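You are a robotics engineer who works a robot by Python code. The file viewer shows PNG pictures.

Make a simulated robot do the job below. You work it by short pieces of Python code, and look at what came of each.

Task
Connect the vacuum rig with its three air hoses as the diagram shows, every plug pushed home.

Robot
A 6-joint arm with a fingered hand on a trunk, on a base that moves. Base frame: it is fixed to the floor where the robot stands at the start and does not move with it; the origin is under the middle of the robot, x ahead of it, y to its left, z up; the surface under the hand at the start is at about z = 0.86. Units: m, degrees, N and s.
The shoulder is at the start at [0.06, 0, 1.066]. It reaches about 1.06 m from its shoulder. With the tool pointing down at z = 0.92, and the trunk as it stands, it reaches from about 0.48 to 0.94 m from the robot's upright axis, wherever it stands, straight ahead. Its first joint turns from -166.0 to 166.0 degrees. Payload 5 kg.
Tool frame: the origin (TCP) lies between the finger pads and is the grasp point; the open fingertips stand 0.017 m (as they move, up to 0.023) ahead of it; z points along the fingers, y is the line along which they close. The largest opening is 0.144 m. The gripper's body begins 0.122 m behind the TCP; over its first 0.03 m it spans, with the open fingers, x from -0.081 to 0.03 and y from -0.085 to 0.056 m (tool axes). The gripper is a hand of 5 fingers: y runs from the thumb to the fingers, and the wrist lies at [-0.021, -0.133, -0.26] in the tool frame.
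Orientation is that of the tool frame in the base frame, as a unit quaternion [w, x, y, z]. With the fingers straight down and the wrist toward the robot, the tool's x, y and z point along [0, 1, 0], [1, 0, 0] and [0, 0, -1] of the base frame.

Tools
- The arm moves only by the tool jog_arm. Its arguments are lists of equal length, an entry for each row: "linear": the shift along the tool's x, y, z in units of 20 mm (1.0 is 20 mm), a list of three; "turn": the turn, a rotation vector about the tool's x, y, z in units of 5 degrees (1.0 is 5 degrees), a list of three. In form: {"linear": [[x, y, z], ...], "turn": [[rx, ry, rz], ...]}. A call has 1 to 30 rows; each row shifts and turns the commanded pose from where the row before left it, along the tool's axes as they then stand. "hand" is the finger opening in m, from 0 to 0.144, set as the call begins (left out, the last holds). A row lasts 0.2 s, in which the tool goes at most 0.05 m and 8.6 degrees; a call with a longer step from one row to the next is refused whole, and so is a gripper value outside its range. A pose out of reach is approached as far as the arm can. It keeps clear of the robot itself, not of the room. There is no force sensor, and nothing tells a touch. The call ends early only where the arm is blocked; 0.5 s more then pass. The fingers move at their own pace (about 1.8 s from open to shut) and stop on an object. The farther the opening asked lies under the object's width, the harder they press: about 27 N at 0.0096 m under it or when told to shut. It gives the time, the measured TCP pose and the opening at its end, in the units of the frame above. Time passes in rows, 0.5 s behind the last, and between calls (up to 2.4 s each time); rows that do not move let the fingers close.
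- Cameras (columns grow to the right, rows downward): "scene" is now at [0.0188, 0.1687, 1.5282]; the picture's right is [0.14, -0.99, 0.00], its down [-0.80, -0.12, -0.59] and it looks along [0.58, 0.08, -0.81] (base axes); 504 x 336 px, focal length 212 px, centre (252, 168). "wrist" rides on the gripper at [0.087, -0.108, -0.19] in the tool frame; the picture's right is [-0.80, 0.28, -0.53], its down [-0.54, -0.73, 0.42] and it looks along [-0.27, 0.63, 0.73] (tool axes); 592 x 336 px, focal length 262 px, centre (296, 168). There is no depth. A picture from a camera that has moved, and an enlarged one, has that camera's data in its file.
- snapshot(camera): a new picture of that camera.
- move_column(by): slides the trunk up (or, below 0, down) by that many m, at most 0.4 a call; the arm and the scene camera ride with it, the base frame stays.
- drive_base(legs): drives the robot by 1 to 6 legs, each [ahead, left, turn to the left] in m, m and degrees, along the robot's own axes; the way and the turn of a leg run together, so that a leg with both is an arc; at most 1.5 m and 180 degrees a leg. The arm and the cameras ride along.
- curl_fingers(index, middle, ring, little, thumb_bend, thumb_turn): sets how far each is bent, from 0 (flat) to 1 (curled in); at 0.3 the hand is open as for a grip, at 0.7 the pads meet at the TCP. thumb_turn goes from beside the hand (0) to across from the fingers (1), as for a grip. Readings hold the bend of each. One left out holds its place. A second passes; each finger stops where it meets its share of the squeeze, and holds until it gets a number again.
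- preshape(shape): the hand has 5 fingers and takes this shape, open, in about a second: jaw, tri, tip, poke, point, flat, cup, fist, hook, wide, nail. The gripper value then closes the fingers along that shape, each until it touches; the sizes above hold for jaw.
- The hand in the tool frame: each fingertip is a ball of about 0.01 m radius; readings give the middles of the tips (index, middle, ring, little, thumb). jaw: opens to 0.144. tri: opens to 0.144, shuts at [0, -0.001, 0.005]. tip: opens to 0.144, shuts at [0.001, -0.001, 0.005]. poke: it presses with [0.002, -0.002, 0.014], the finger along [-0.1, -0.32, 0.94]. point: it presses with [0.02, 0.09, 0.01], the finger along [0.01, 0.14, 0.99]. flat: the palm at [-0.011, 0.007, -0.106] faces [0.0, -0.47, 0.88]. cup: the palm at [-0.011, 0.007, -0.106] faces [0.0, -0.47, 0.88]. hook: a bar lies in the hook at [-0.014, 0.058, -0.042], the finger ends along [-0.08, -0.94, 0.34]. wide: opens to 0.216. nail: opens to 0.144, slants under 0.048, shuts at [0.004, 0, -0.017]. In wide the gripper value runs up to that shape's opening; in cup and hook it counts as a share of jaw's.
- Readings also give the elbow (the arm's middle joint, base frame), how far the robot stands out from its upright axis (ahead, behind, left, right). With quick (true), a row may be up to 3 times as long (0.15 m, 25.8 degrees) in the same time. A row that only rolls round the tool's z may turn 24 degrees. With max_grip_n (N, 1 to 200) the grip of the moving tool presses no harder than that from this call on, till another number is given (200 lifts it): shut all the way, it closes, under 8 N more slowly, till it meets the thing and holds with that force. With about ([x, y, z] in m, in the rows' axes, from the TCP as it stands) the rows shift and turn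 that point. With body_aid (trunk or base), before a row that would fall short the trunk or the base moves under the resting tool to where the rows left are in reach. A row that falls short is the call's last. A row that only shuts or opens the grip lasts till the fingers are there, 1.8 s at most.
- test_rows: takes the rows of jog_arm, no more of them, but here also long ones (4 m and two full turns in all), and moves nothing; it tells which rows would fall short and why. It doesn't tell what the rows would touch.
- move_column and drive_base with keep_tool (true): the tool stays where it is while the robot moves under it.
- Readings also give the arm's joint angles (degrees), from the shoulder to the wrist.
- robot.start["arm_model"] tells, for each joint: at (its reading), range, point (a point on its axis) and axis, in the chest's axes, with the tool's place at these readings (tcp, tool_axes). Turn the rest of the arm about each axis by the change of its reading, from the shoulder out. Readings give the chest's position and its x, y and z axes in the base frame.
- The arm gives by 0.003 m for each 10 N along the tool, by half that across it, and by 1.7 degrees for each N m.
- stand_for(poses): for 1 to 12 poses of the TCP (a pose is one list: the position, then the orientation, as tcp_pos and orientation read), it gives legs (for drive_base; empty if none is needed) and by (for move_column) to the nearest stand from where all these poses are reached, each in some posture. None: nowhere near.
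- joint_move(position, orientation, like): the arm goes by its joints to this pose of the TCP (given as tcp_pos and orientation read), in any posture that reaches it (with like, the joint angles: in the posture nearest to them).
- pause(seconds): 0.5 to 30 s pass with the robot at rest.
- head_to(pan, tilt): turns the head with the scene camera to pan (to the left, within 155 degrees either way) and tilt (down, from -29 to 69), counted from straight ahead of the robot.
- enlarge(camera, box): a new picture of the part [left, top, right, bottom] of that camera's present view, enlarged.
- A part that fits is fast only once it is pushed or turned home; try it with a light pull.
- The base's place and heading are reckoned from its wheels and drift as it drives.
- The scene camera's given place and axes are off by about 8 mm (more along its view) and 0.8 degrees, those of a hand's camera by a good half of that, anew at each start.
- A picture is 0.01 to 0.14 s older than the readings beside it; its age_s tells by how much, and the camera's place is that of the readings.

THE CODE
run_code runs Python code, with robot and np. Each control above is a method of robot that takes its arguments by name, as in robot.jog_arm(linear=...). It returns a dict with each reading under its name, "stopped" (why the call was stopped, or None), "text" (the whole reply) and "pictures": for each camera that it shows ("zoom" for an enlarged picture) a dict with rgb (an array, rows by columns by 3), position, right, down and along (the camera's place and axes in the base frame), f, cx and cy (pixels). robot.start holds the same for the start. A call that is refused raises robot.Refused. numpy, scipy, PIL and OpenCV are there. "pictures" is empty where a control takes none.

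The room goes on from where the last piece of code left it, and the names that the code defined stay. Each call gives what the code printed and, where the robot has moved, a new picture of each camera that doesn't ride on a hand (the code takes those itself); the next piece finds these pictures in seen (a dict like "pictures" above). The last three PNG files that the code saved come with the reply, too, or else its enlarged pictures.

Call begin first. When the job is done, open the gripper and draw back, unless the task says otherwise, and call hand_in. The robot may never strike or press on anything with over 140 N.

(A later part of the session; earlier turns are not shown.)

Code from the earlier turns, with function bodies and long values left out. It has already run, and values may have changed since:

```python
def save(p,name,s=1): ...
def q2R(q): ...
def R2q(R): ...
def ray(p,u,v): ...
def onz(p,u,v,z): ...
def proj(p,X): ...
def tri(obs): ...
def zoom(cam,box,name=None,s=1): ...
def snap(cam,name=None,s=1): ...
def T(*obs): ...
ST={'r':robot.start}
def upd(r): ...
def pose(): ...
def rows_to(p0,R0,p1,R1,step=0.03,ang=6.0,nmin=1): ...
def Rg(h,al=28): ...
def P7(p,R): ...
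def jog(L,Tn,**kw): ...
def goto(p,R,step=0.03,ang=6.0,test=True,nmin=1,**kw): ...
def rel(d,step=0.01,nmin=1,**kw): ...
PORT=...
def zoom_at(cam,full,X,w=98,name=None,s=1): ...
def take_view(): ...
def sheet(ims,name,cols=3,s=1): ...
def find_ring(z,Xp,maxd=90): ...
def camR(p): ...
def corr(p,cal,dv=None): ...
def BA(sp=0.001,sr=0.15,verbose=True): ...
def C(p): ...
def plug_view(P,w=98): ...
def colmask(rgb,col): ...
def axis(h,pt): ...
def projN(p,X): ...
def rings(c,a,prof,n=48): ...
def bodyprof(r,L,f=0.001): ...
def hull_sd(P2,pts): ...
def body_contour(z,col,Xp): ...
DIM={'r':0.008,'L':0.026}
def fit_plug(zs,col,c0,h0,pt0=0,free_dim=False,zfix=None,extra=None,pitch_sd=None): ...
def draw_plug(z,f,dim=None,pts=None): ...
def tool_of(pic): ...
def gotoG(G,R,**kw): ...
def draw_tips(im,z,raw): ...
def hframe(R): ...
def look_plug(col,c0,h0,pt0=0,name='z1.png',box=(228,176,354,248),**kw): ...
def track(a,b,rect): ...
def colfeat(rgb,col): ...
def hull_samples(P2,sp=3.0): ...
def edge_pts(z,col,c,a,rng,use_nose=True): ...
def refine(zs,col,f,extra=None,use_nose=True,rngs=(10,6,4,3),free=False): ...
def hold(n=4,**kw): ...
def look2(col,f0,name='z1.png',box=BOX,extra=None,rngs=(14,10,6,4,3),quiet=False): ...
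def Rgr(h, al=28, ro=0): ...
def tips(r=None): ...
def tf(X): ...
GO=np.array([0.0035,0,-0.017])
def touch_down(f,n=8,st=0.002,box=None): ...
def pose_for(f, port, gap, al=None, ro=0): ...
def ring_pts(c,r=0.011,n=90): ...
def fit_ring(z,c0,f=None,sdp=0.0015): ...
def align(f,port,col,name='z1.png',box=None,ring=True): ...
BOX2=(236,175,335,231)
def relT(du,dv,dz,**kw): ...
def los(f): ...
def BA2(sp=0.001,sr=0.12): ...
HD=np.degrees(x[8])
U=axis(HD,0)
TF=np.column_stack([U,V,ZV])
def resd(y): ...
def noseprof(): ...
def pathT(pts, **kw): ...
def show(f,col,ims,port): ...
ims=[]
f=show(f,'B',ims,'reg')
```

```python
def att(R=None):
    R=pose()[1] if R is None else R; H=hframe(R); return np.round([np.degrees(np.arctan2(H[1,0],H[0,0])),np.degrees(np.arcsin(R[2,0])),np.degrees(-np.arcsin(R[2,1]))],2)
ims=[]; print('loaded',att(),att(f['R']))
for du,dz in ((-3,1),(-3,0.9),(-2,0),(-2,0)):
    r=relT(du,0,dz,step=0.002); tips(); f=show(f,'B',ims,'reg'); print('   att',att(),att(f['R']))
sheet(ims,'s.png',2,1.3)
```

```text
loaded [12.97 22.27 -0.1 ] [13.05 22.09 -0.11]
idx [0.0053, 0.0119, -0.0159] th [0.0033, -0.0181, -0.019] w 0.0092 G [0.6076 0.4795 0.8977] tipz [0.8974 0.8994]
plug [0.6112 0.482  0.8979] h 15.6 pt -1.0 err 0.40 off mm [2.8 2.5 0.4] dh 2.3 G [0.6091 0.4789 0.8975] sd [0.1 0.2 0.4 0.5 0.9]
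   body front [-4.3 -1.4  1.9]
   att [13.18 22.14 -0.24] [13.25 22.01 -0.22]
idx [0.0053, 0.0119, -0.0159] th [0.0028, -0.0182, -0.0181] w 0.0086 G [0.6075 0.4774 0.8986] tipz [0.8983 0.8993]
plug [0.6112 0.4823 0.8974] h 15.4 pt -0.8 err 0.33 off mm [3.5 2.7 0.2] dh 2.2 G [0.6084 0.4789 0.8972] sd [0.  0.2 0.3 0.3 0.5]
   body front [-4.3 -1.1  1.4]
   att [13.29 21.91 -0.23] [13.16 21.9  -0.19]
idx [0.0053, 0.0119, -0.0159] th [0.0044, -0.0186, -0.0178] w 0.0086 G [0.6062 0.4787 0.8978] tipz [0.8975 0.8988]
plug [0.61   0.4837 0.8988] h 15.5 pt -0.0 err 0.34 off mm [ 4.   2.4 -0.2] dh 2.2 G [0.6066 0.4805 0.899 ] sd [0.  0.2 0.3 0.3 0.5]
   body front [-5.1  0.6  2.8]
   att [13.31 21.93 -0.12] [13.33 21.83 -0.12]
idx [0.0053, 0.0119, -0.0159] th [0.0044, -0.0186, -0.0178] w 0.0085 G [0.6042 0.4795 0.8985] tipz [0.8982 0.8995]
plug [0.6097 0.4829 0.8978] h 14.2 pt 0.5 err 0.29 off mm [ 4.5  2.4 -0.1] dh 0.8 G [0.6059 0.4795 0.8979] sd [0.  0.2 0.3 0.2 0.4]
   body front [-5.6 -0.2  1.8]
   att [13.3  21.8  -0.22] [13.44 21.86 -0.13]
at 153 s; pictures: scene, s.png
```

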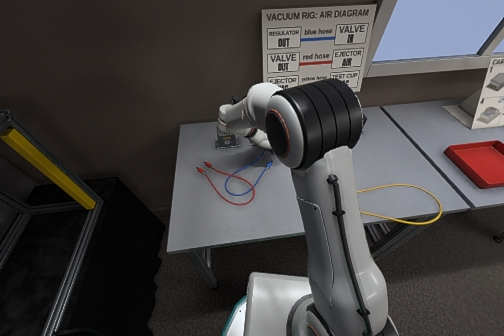

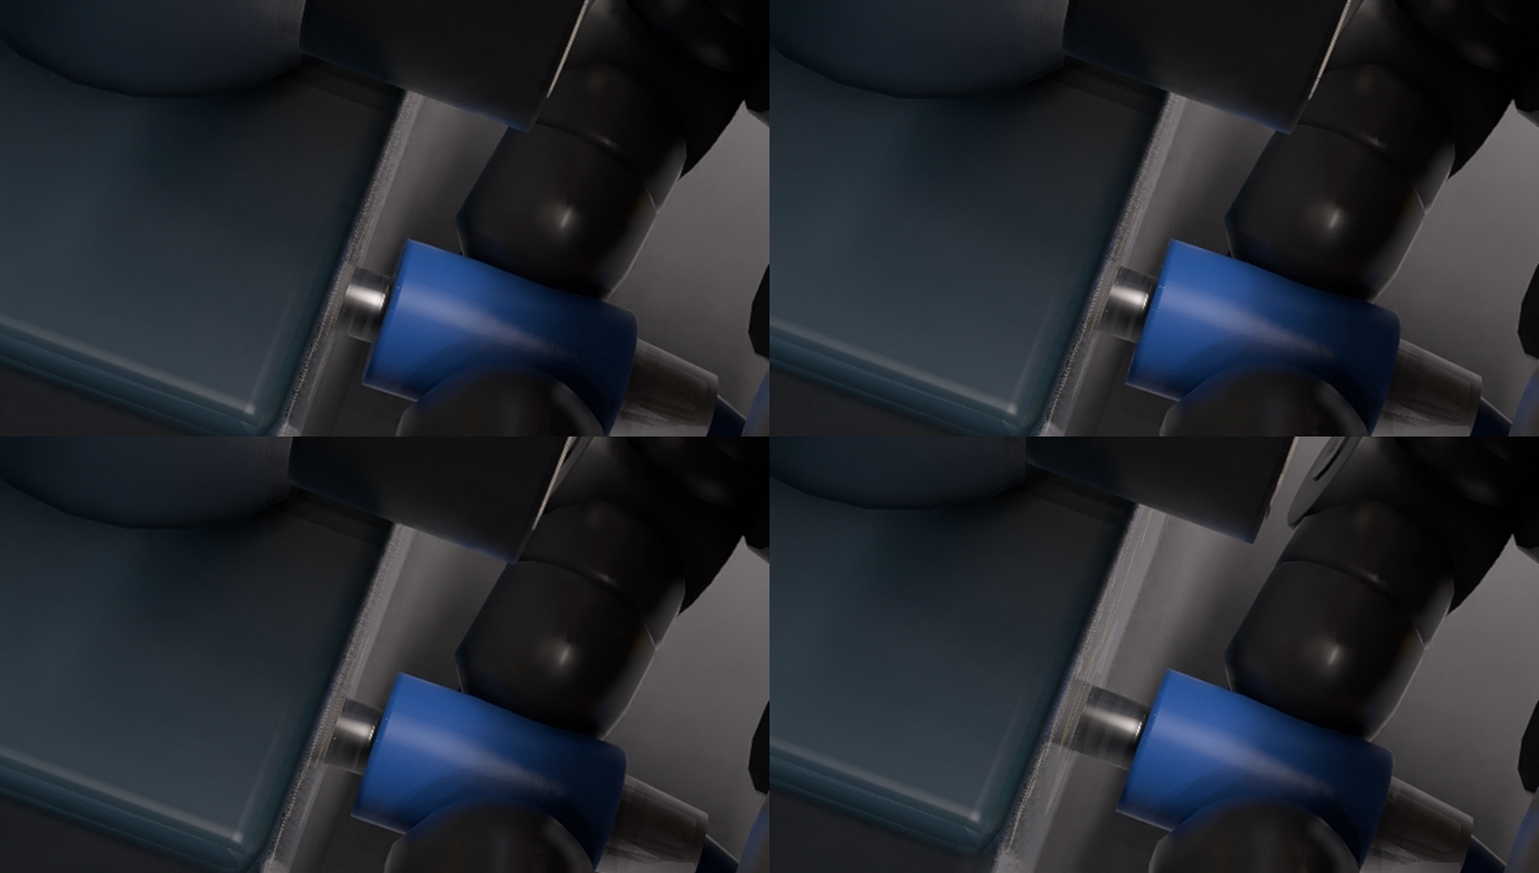

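```python
ims=[]
r=relT(7,0,-0.8,step=0.002); f=show(f,'B',ims,'reg')
r=relT(-3.5,0,0.8,step=0.002)
r=hold(5,hand=0.026); f=show(f,'B',ims,'reg')
d=f['off']*1000; r=relT(d[0]-20,d[1]-2.2,d[2]+0.5); f=show(dict(c=f['c'],h=HD,pt=0),'B',ims,'reg')
r=hold(6,hand=0.0,max_grip_n=27); tips(); f=show(f,'B',ims,'reg')
sheet(ims,'s.png',2,1.3)
```

```text
plug [0.6093 0.483  0.8991] h 14.8 pt -0.5 err 0.38 off mm [3.3 2.8 0.7] dh 1.6 G [0.6068 0.4795 0.8984] sd [0.  0.2 0.3 0.5 1. ]
   body front [-5.9  0.1  3.1]
plug [0.6089 0.4833 0.899 ] h 14.6 pt -0.5 err 0.23 off mm [2.5 3.1 0.2] dh 1.3 G [0.6072 0.4797 0.8988] sd [0.1 0.2 0.3 0.7 1.3]
   body front [-6.3  0.5  3. ]
plug [0.6108 0.482  0.897 ] h 16.1 pt 1.7 err 0.21 off mm [20.1  0.6 -1.2] dh 2.7 G [0.5914 0.4768 0.8982] sd [0.  0.1 0.1 0.1 0.3]
   body front [-4.7 -1.3  1. ]
idx [0.0054, 0.0088, -0.0153] th [0.0027, -0.015, -0.0173] w 0.0004 G [0.5903 0.4763 0.8984] tipz [0.8975 0.8983]
plug [0.6113 0.4838 0.8969] h 13.8 pt 1.4 err 0.23 off mm [21.2  2.3 -1.3] dh 0.5 G [0.5911 0.4767 0.8982] sd [0.  0.1 0.2 0.2 0.3]
   body front [-3.8  0.4  0.9]
at 161 s; pictures: scene, s.png
```

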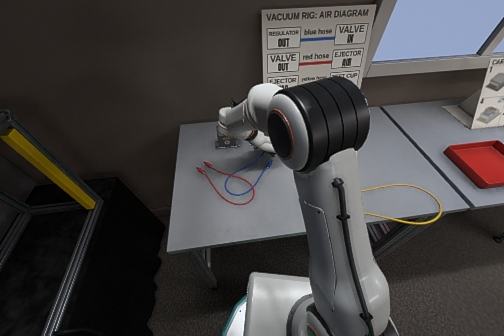

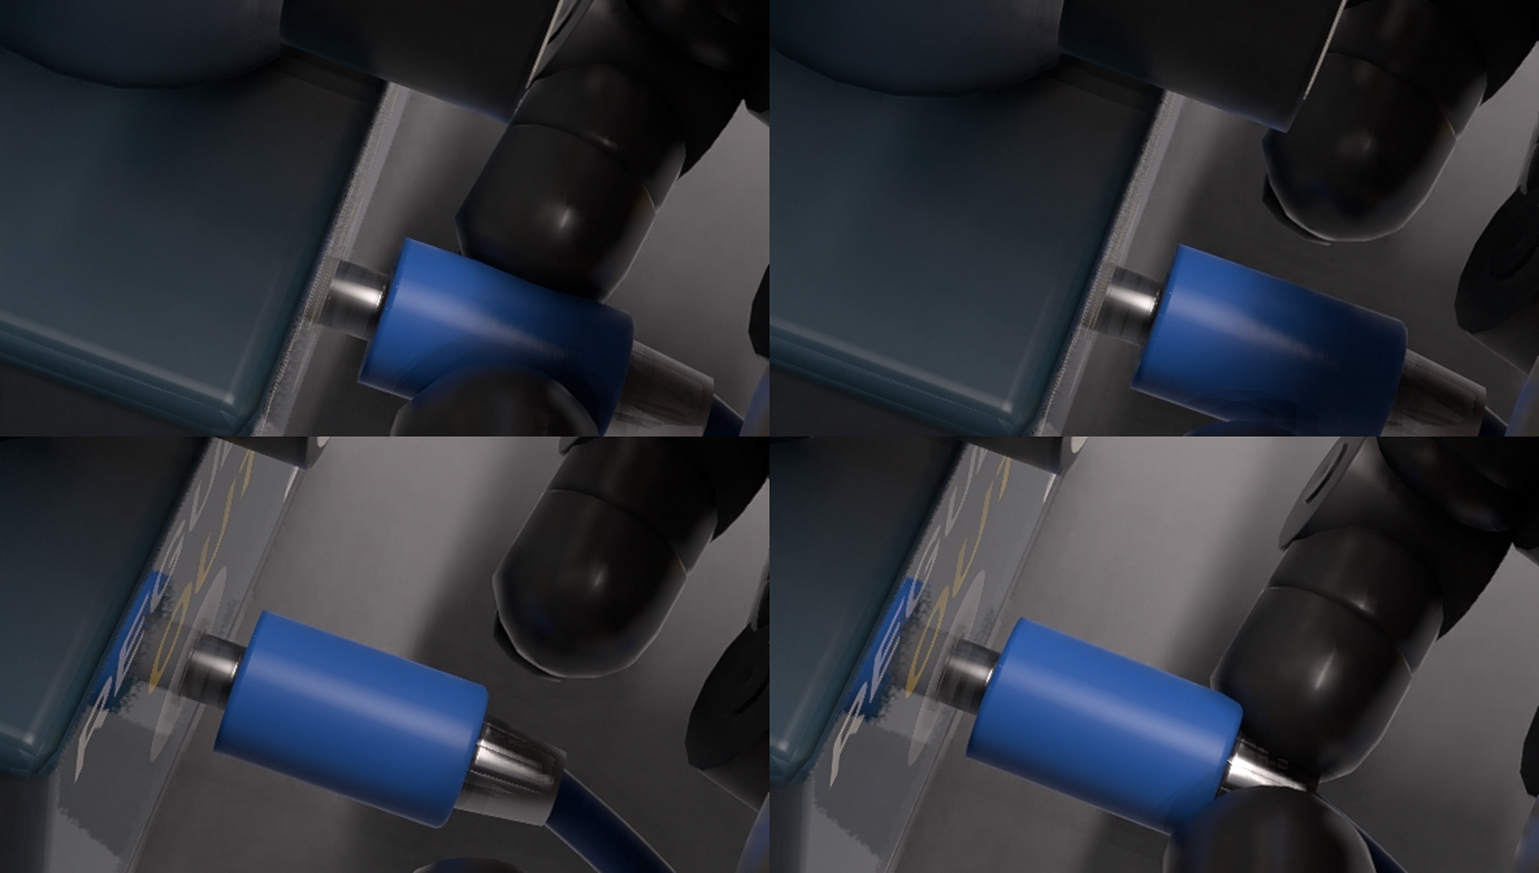

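```python
ims=[]
for du,dz in ((4,-0.6),(3,-0.6),(3,-0.6),(2,-0.4)):
    r=relT(du,0,dz,step=0.0015); tips(); f=show(f,'B',ims,'reg'); print('   att',att(),att(f['R']))
    if tf(f['c'])[0]+DIM['L']/2>-0.0005: break
sheet(ims,'s.png',2,1.3)
```

```text
idx [0.0054, 0.0088, -0.0153] th [0.0027, -0.015, -0.0173] w 0.0004 G [0.5903 0.476  0.8973] tipz [0.8964 0.8972]
plug [0.6114 0.4839 0.8951] h 17.1 pt 7.0 err 0.26 off mm [20.6  2.3 -1.4] dh 4.0 G [0.5918 0.4769 0.8965] sd [0.  0.1 0.2 0.2 0.4]
   body front [-3.7  0.4 -0.9]
   att [13.08 21.8  -0.06] [13.15 21.85 -0.06]
idx [0.0054, 0.0088, -0.0153] th [0.0013, -0.0144, -0.0171] w 0.0004 G [0.5932 0.4755 0.8975] tipz [0.8966 0.8967]
plug [0.6136 0.4841 0.8968] h 16.1 pt 4.7 err 0.23 off mm [20.6  2.5 -1.1] dh 3.1 G [0.5941 0.477  0.8979] sd [0.  0.1 0.2 0.3 0.5]
   body front [-1.5  0.1  0.8]
   att [12.97 21.8  -0.04] [13.01 21.82 -0.08]
idx [0.0054, 0.0088, -0.0153] th [0.0013, -0.0144, -0.0171] w 0.0004 G [0.5943 0.4762 0.8974] tipz [0.8965 0.8966]
plug [0.616  0.4838 0.8946] h 15.0 pt 2.6 err 0.20 off mm [20.3  2.8 -0.7] dh 2.0 G [0.5968 0.4764 0.8953] sd [0.1 0.1 0.2 0.3 0.5]
   body front [ 0.7 -0.8 -1.4]
   att [12.97 21.8  -0.04] [13.05 21.93 -0.15]
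at 164 s; pictures: scene, s.png
```

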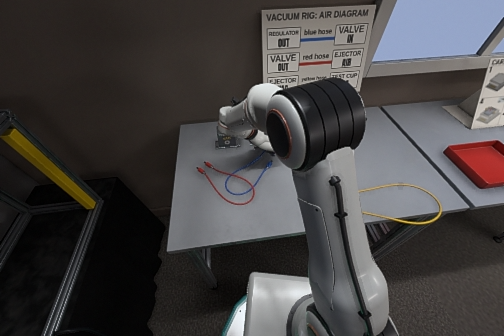

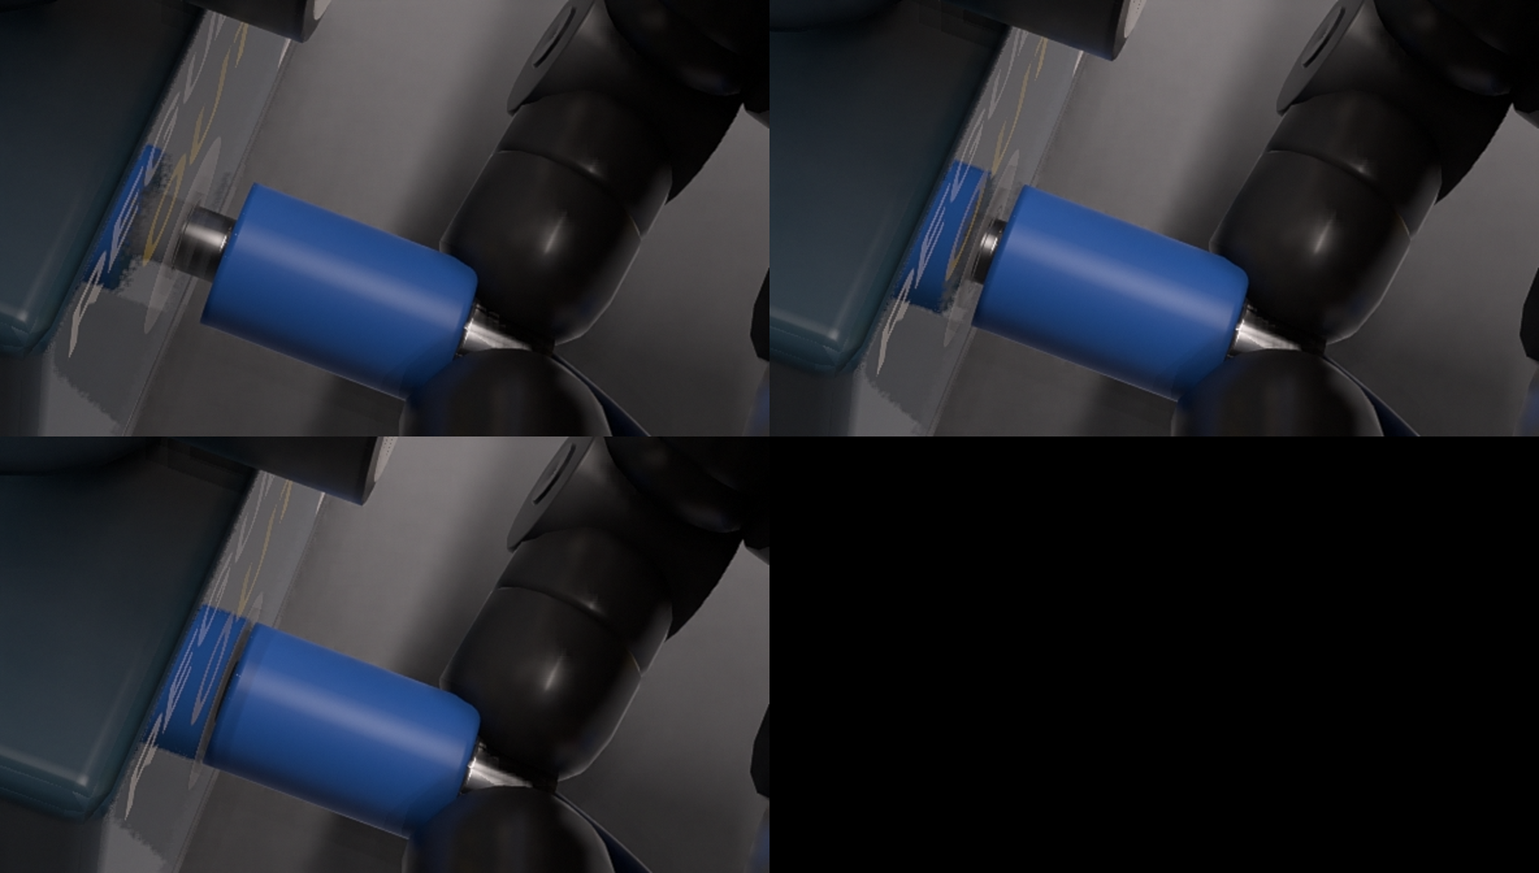

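```python
ims=[]
for du,dz in ((2,0),(2,0),(-6,1)):
    r=relT(du,0,dz,step=0.0015); tips(); f=show(f,'B',ims,'reg'); print('   att',att(),att(f['R']))
sheet(ims,'s.png',2,1.3)
```

```text
idx [0.0054, 0.0088, -0.0153] th [0.0013, -0.0144, -0.0171] w 0.0004 G [0.5945 0.4763 0.8974] tipz [0.8965 0.8966]
plug [0.6163 0.4836 0.8943] h 15.8 pt 4.1 err 0.21 off mm [20.4  2.7 -0.9] dh 2.9 G [0.5971 0.4764 0.8952] sd [0.1 0.1 0.2 0.3 0.5]
   body front [ 1.  -1.  -1.7]
   att [12.96 21.92 -0.17] [12.97 21.93 -0.14]
idx [0.0054, 0.0088, -0.0153] th [0.0013, -0.0144, -0.0171] w 0.0004 G [0.5947 0.4762 0.8976] tipz [0.8967 0.8968]
plug [0.6156 0.4847 0.8966] h 15.3 pt 2.0 err 0.16 off mm [19.9  3.1 -0.5] dh 2.4 G [0.5969 0.4773 0.8972] sd [0.1 0.1 0.2 0.3 0.5]
   body front [0.6 0.2 0.6]
   att [12.83 22.01 -0.16] [12.84 22.   -0.13]
idx [0.0054, 0.0088, -0.0153] th [0.0013, -0.0144, -0.0171] w 0.0004 G [0.5964 0.4758 0.899 ] tipz [0.8981 0.8983]
plug [0.6146 0.4842 0.8977] h 15.2 pt 1.4 err 0.12 off mm [20.2  2.9 -0.8] dh 2.2 G [0.5956 0.4768 0.8986] sd [0.1 0.1 0.2 0.3 0.5]
   body front [-0.5 -0.1  1.7]
   att [13.11 21.94  0.03] [12.94 21.89 -0.06]
at 167 s; pictures: scene, s.png
```

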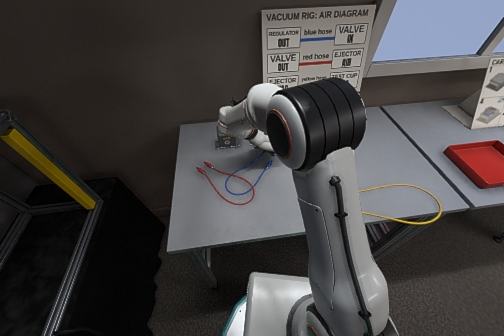

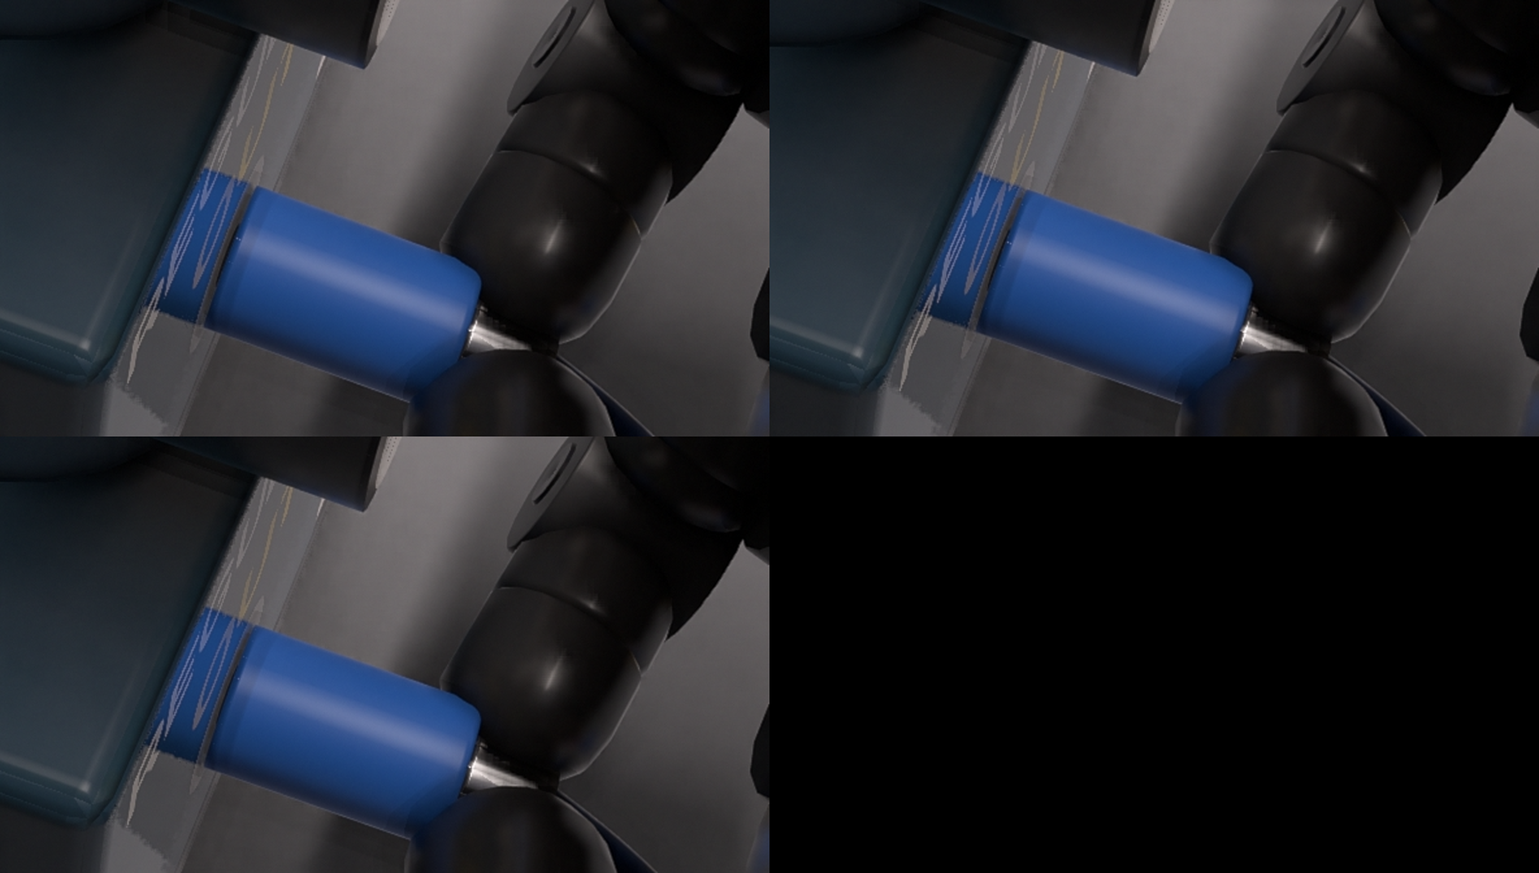

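```python
ims=[]
r=relT(-2.5,0,0.3); r=hold(5,hand=0.028); f=show(f,'B',ims,'reg')
d=f['off']*1000; r=relT(d[0]-5.5,d[1]-2.3,d[2]+0.5); 
r=hold(6,hand=0.0,max_grip_n=20); tips(); f=show(dict(c=f['c'],h=HD,pt=0),'B',ims,'reg')
r=relT(-3.5,0,0.5,step=0.001); f=show(f,'B',ims,'reg')
r=relT(5,0,-0.8,step=0.0015); f=show(f,'B',ims,'reg')
sheet(ims,'s.png',2,1.3)
```

```text
plug [0.6151 0.4841 0.8976] h 17.8 pt 4.8 err 0.23 off mm [19.3  1.8 -1.2] dh 4.5 G [0.5967 0.4779 0.8988] sd [0.  0.1 0.2 0.2 0.4]
   body front [-0.1 -0.3  1.6]
idx [0.0048, 0.0129, -0.0162] th [0.003, -0.017, -0.0182] w 0.0083 G [0.608  0.4813 0.9006] tipz [0.9004 0.9015]
plug [0.6164 0.4841 0.8973] h 16.0 pt 2.2 err 0.35 off mm [7.4 2.4 0.6] dh 2.9 G [0.6098 0.4801 0.8967] sd [0.1 0.2 0.3 0.3 0.6]
   body front [ 1.2 -0.6  1.3]
plug [0.615  0.483  0.8974] h 15.2 pt 0.3 err 0.26 off mm [ 6.9  2.  -0.1] dh 1.9 G [0.6087 0.4795 0.8975] sd [0.1 0.2 0.3 0.3 0.6]
   body front [-0.4 -1.4  1.4]
plug [0.6163 0.4854 0.8984] h 15.2 pt 1.3 err 0.25 off mm [7.6 2.5 0.5] dh 2.0 G [0.6095 0.4812 0.8979] sd [0.1 0.2 0.3 0.3 0.6]
   body front [1.5 0.7 2.4]
at 176 s; pictures: scene, s.png
```

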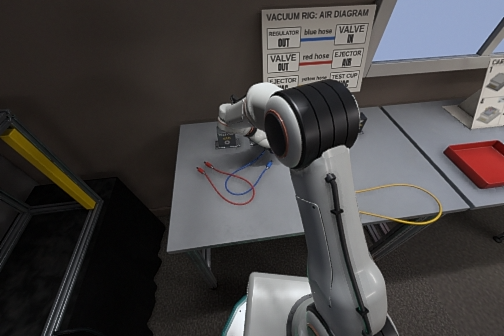

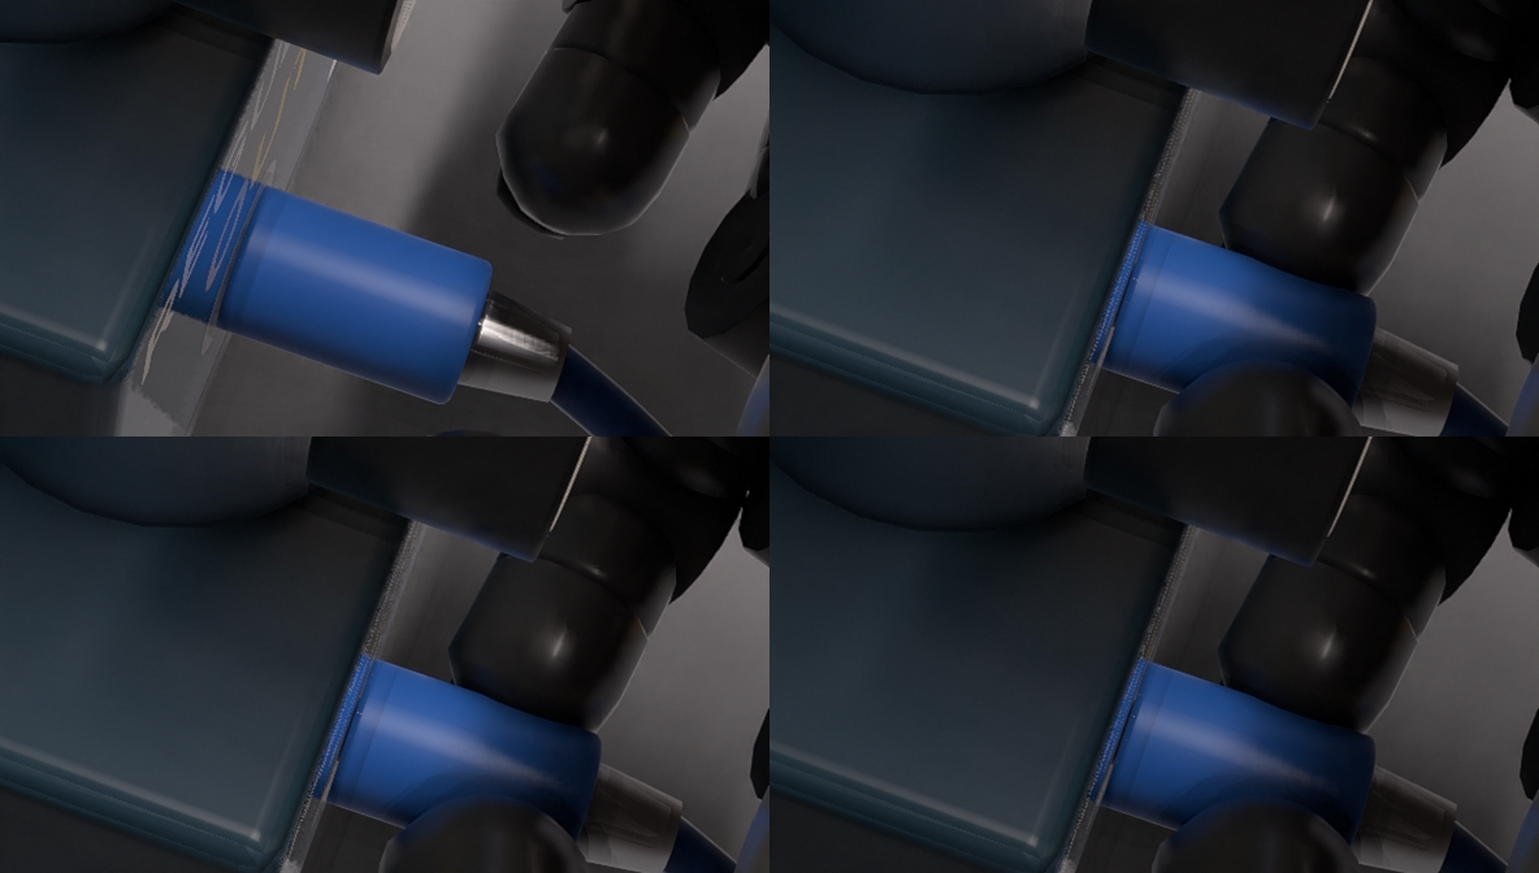

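```python
r=relT(-1.5,0,0.3); r=hold(5,hand=0.032)
r=relT(-15,0,8,step=0.006); r=relT(-30,0,60,step=0.015)
r=gotoG([0.49,0.465,0.95],Rgr(-25,26)); 
full=snap('wrist','w.png',2); print(r['text'])
```

```text
t: 182.6
tcp_pos: [0.4941, 0.4628, 0.934]
orientation: [0.05, 0.951, -0.21, 0.219]
gripper_width: 0.0332
shape: nail
bend: [0.71, 0.93, 0.95, 0.96, 0.48, 1.0]
fingertips: [[0.0027, 0.0264, -0.0154], [-0.0119, -0.0044, -0.0674], [-0.0357, -0.01, -0.079], [-0.0513, -0.0114, -0.0882], [0.0028, -0.0267, -0.0183]]
joint angles: [-35.6, 29.0, 0.0, 94.9, -68.4, 101.2, 141.7]
elbow: [0.1368, 0.4284, 1.3561]
joints allow a turn about the tool's z of: [50.0, -140.0]
trunk travel left (down, up): [-0.475, 0.115]
robot x, y, heading: [-0.0902, 0.3079, 0.3]
stands out: [0.646, 0.319, 0.392, 0.319]
chest position: [-0.0906, 0.3062, 1.0664]
chest axes: [[1.0, 0.0055, -0.001], [-0.0055, 1.0, -0.0013], [0.001, 0.0013, 1.0]]
head pan, tilt: [5.1, 50.0]
at 183 s; pictures: scene, w.png
```

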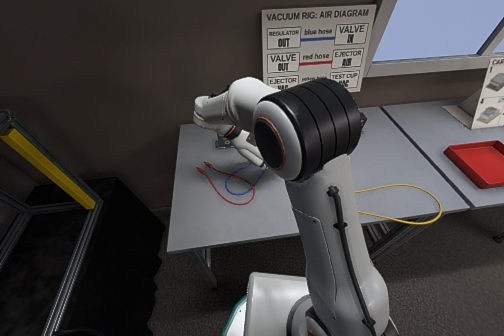

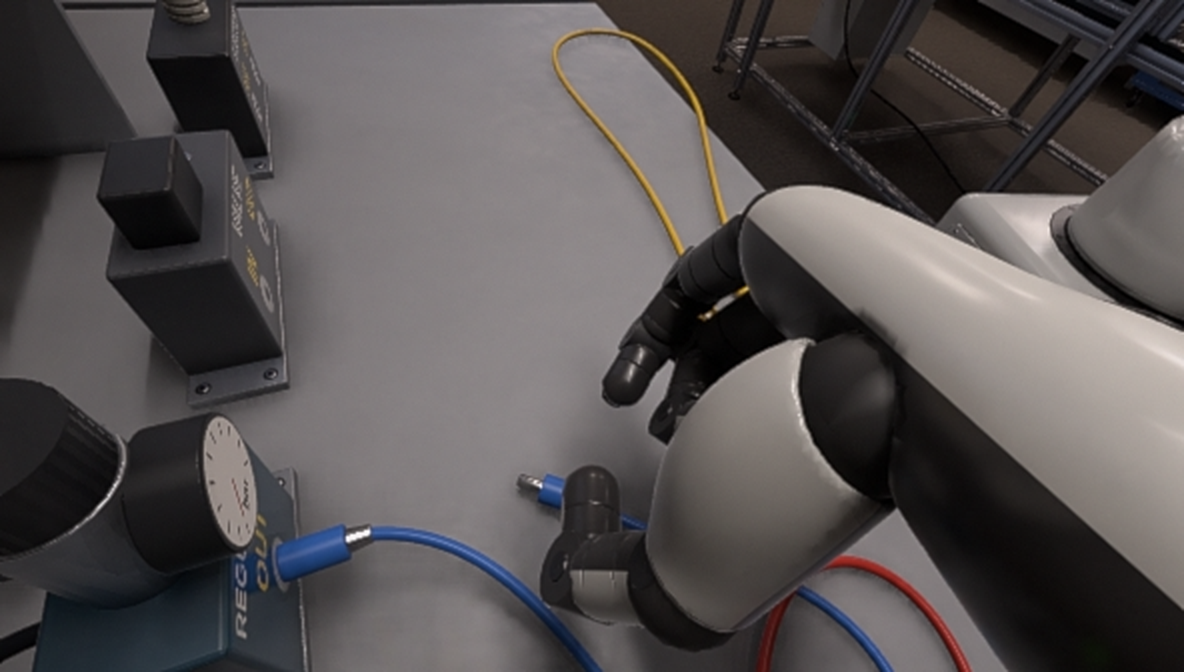

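```python
AL=26; BOX=(236,170,376,250)
cB=np.array([0.5021,0.4611,0.8675]);h=-29.5
r=gotoG(cB-0.003*axis(h,0)+[0,0,0.03],Rgr(h,AL),step=0.015); tips()
full=C(snap('wrist','w.png',2))
raw=zoom('wrist',BOX); f0=fit_plug([C(raw)],'B',cB,h,0,zfix=0.8675,pitch_sd=0.3)
f=look2('B',f0,box=BOX)
```

```text
idx [0.0027, 0.0264, -0.0154] th [0.0028, -0.0267, -0.0183] w 0.0332 G [0.4996 0.4626 0.8979] tipz [0.896  0.8989]
plug [0.503  0.4574 0.8706] h -24.8 pt -1.0 err 0.23 off mm [  2.3  -4.1 -26. ] dh 4.7 G [0.503  0.4621 0.8966] sd [0.1 0.2 0.4 0.3 0.6]
at 184 s; pictures: scene, w.png, z1.png
```

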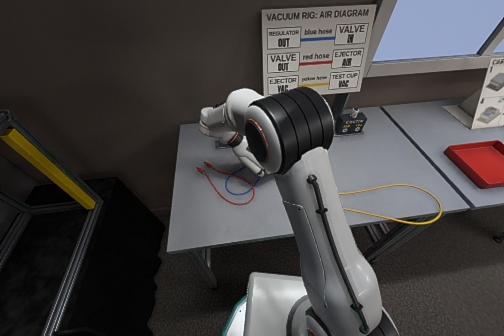

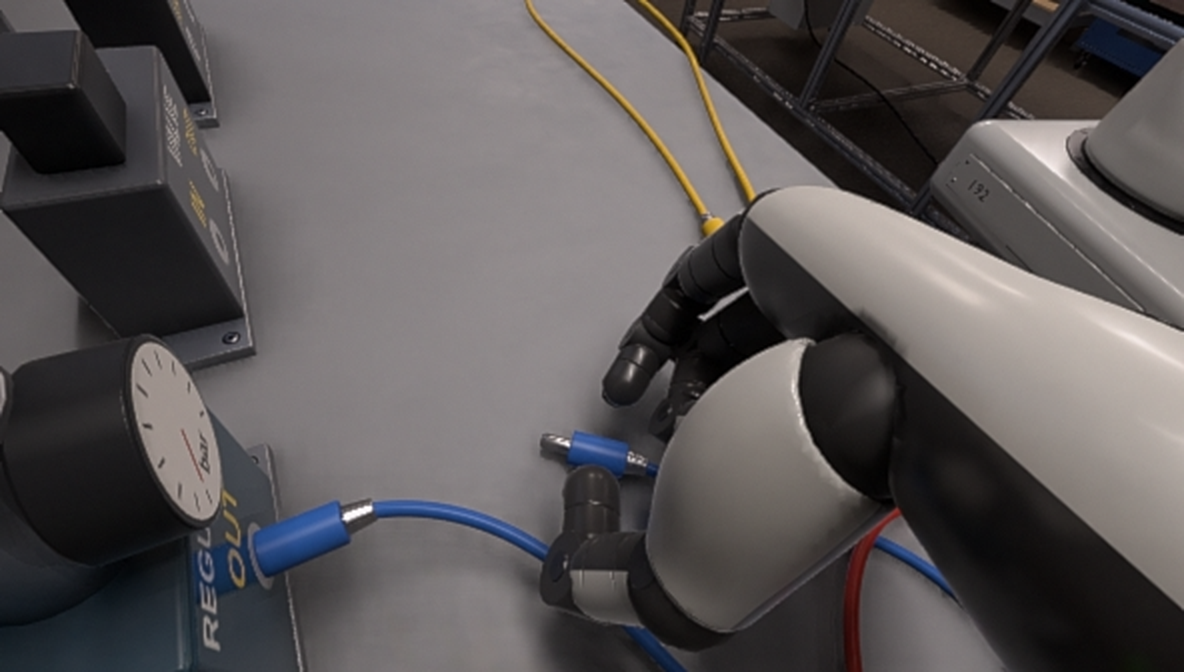

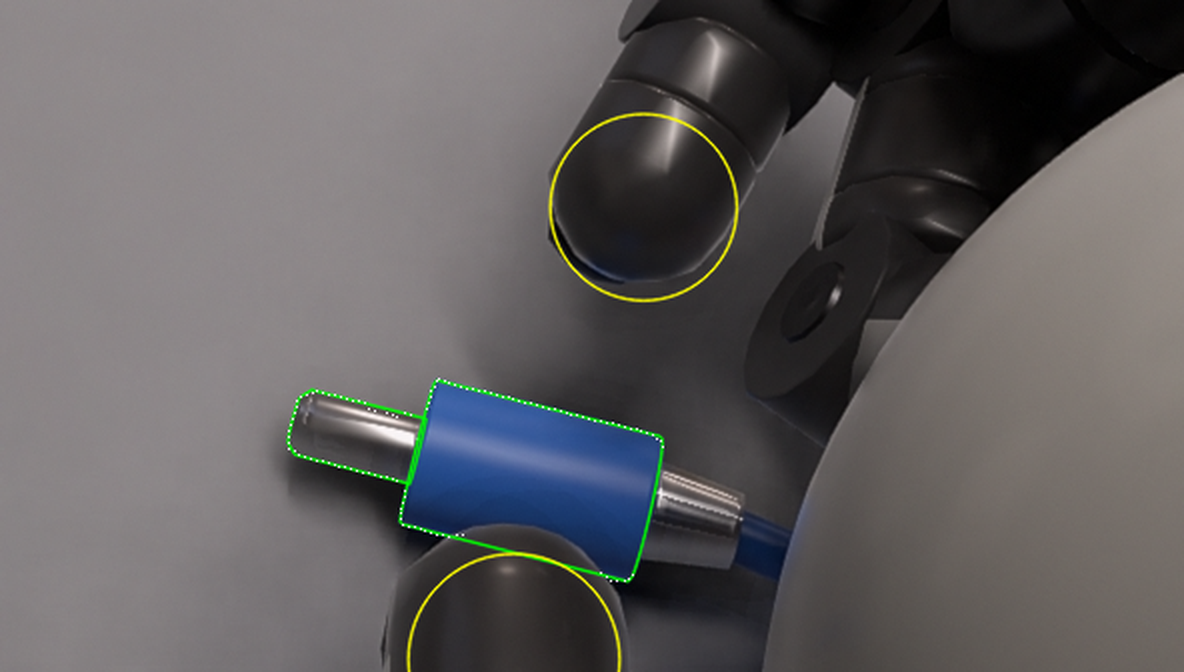

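```python
def hover(f,col,dz=0.014,back=0.004,left=0.001):
    # re-centre over a lying plug (its height is known)
    z=f['z']; o,d=ray(z,*proj(z,f['c'])); c=o+d*(0.8685-o[2])/d[2]
    G=c-back*axis(f['h'],0)-left*axis(f['h']+90,0)+[0,0,dz]
    gotoG(G,Rgr(f['h'],AL),step=0.006,ang=3); tips()
    raw=zoom('wrist',BOX); f0=fit_plug([C(raw)],col,c,f['h'],0,zfix=0.8685,pitch_sd=0.3)
    return look2(col,f0,box=BOX)
def land(f,col,back=0.004,left=0.001):
    z=f['z']; o,d=ray(z,*proj(z,f['c'])); c=o+d*(0.8685-o[2])/d[2]; off=f['H'].T@(c-f['G']); print('off',off*1000)
    Gz=(f['G'][2]+(pose()[0]+pose()[1]@GO)[2])/2
    rel(f['H']@np.array([off[0]-back,off[1]-left,0.8685-Gz]),step=0.003,nmin=3); tips()
    raw=zoom('wrist',BOX); f0=fit_plug([C(raw)],col,c,f['h'],0,zfix=0.8685,pitch_sd=0.3)
    return look2(col,f0,box=BOX,name='z2.png')
f=hover(f,'B'); f=land(f,'B')
```

```text
idx [0.0027, 0.0264, -0.0154] th [0.0028, -0.0267, -0.0183] w 0.0332 G [0.4989 0.4581 0.8806] tipz [0.8788 0.8815]
plug [0.5019 0.4579 0.8703] h -25.2 pt -1.6 err 0.21 off mm [  1.7   0.5 -10.5] dh -0.6 G [0.5001 0.4581 0.8808] sd [0.  0.2 0.3 0.3 0.5]
off [  1.6819  -0.386  -12.2985]
idx [0.0027, 0.0251, -0.0159] th [0.0044, -0.0265, -0.0176] w 0.0331 G [0.4966 0.4567 0.8709] tipz [0.8695 0.8719]
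plug [0.5019 0.4567 0.8711] h -25.4 pt -1.6 err 0.19 off mm [ 3.2  2.8 -0.2] dh -0.6 G [0.4979 0.4556 0.8713] sd [0.  0.1 0.3 0.2 0.4]
at 186 s; pictures: scene, z1.png, z2.png
```

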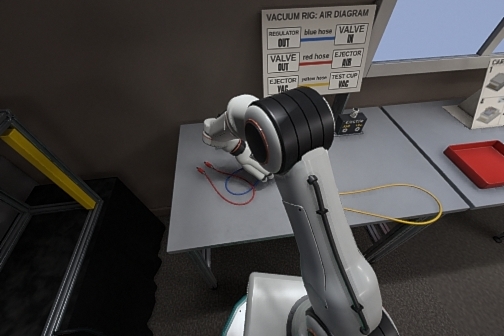

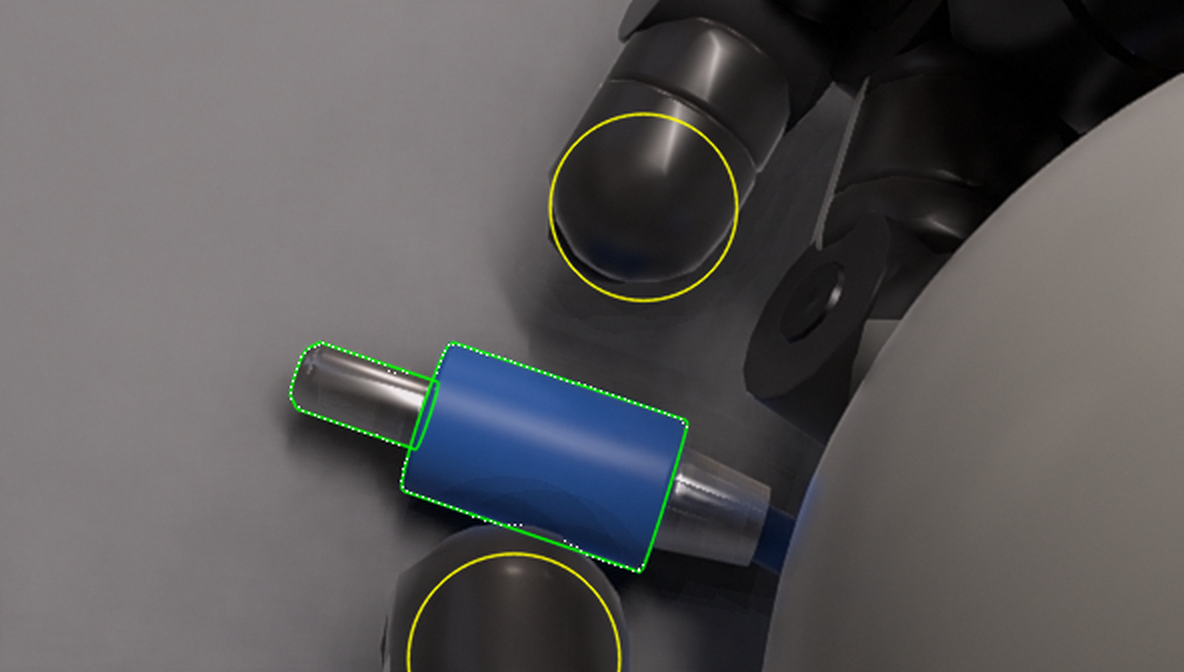

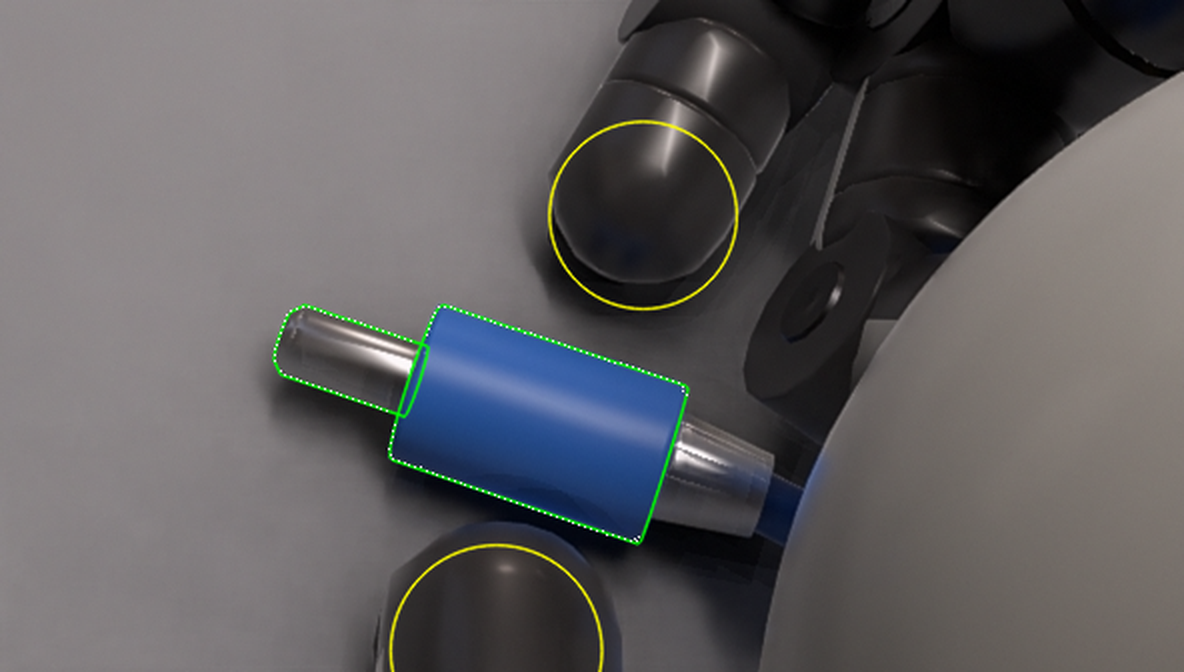

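```python
def grab(f,col):
    hold(9,hand=0.0,max_grip_n=5); hold(4,hand=0.0,max_grip_n=20); tips()
    rel([0,0,0.024],step=0.006); tips()
    return look2(col,f,box=BOX2,name='z1.png',rngs=(20,14,10,6,4,3))
f=grab(f,'B')
if ST['r']['gripper_width']>0.005:
    p,R=pose_for(f,'vin',0.02); r=goto(p,R,step=0.01,ang=3); tips()
    BOX3=(216,170,315,226)
    f=look2('B',f,box=BOX2,name=None,rngs=(20,14,10,6,4,3))
    snap('wrist','w.png',2); f=align(f,'vin','B',box=(226,172,325,228),name='z2.png'); los(f)
```

```text
idx [0.0064, 0.0116, -0.0157] th [0.0033, -0.0184, -0.0181] w 0.0078 G [0.4961 0.4583 0.8711] tipz [0.8712 0.8721]
idx [0.0047, 0.0124, -0.0159] th [0.0027, -0.0183, -0.0177] w 0.007 G [0.4971 0.4579 0.893 ] tipz [0.8925 0.8934]
plug [0.5044 0.4571 0.8899] h -18.0 pt 0.5 err 0.25 off mm [ 3.8  2.2 -3. ] dh 6.8 G [0.5    0.4567 0.8929] sd [0.  0.1 0.2 0.2 0.3]
idx [0.0047, 0.0124, -0.0159] th [0.0015, -0.0185, -0.018] w 0.0066 G [0.617  0.3162 0.8995] tipz [0.899  0.8994]
plug [0.6223 0.3196 0.8963] h 14.2 pt -0.2 err 0.30 off mm [ 3.4  2.3 -3.3] dh 6.8 G [0.6193 0.3169 0.8997] sd [0.  0.1 0.2 0.2 0.3]
plug [0.6223 0.3195 0.8961] h 14.0 pt -0.4 err 0.39 off mm [ 3.4  2.2 -3.6] dh 6.6 G [0.6193 0.3169 0.8997] sd [0.1 0.1 0.3 0.2 0.3]
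tip-port by arm (u,v,z) mm [-19.2  -1.7  -0.1]
tip-ring by picture mm [-20.2  -0.3  -0.1] ring-port [ 1.  -1.4  0. ] score 15.0 sd [0.1 0.2 0.4]
perp: pic -0.2 arm -1.5 | along LOS: pic -0.2 arm -0.9
at 195 s; pictures: scene, z1.png, w.png, z2.png
```

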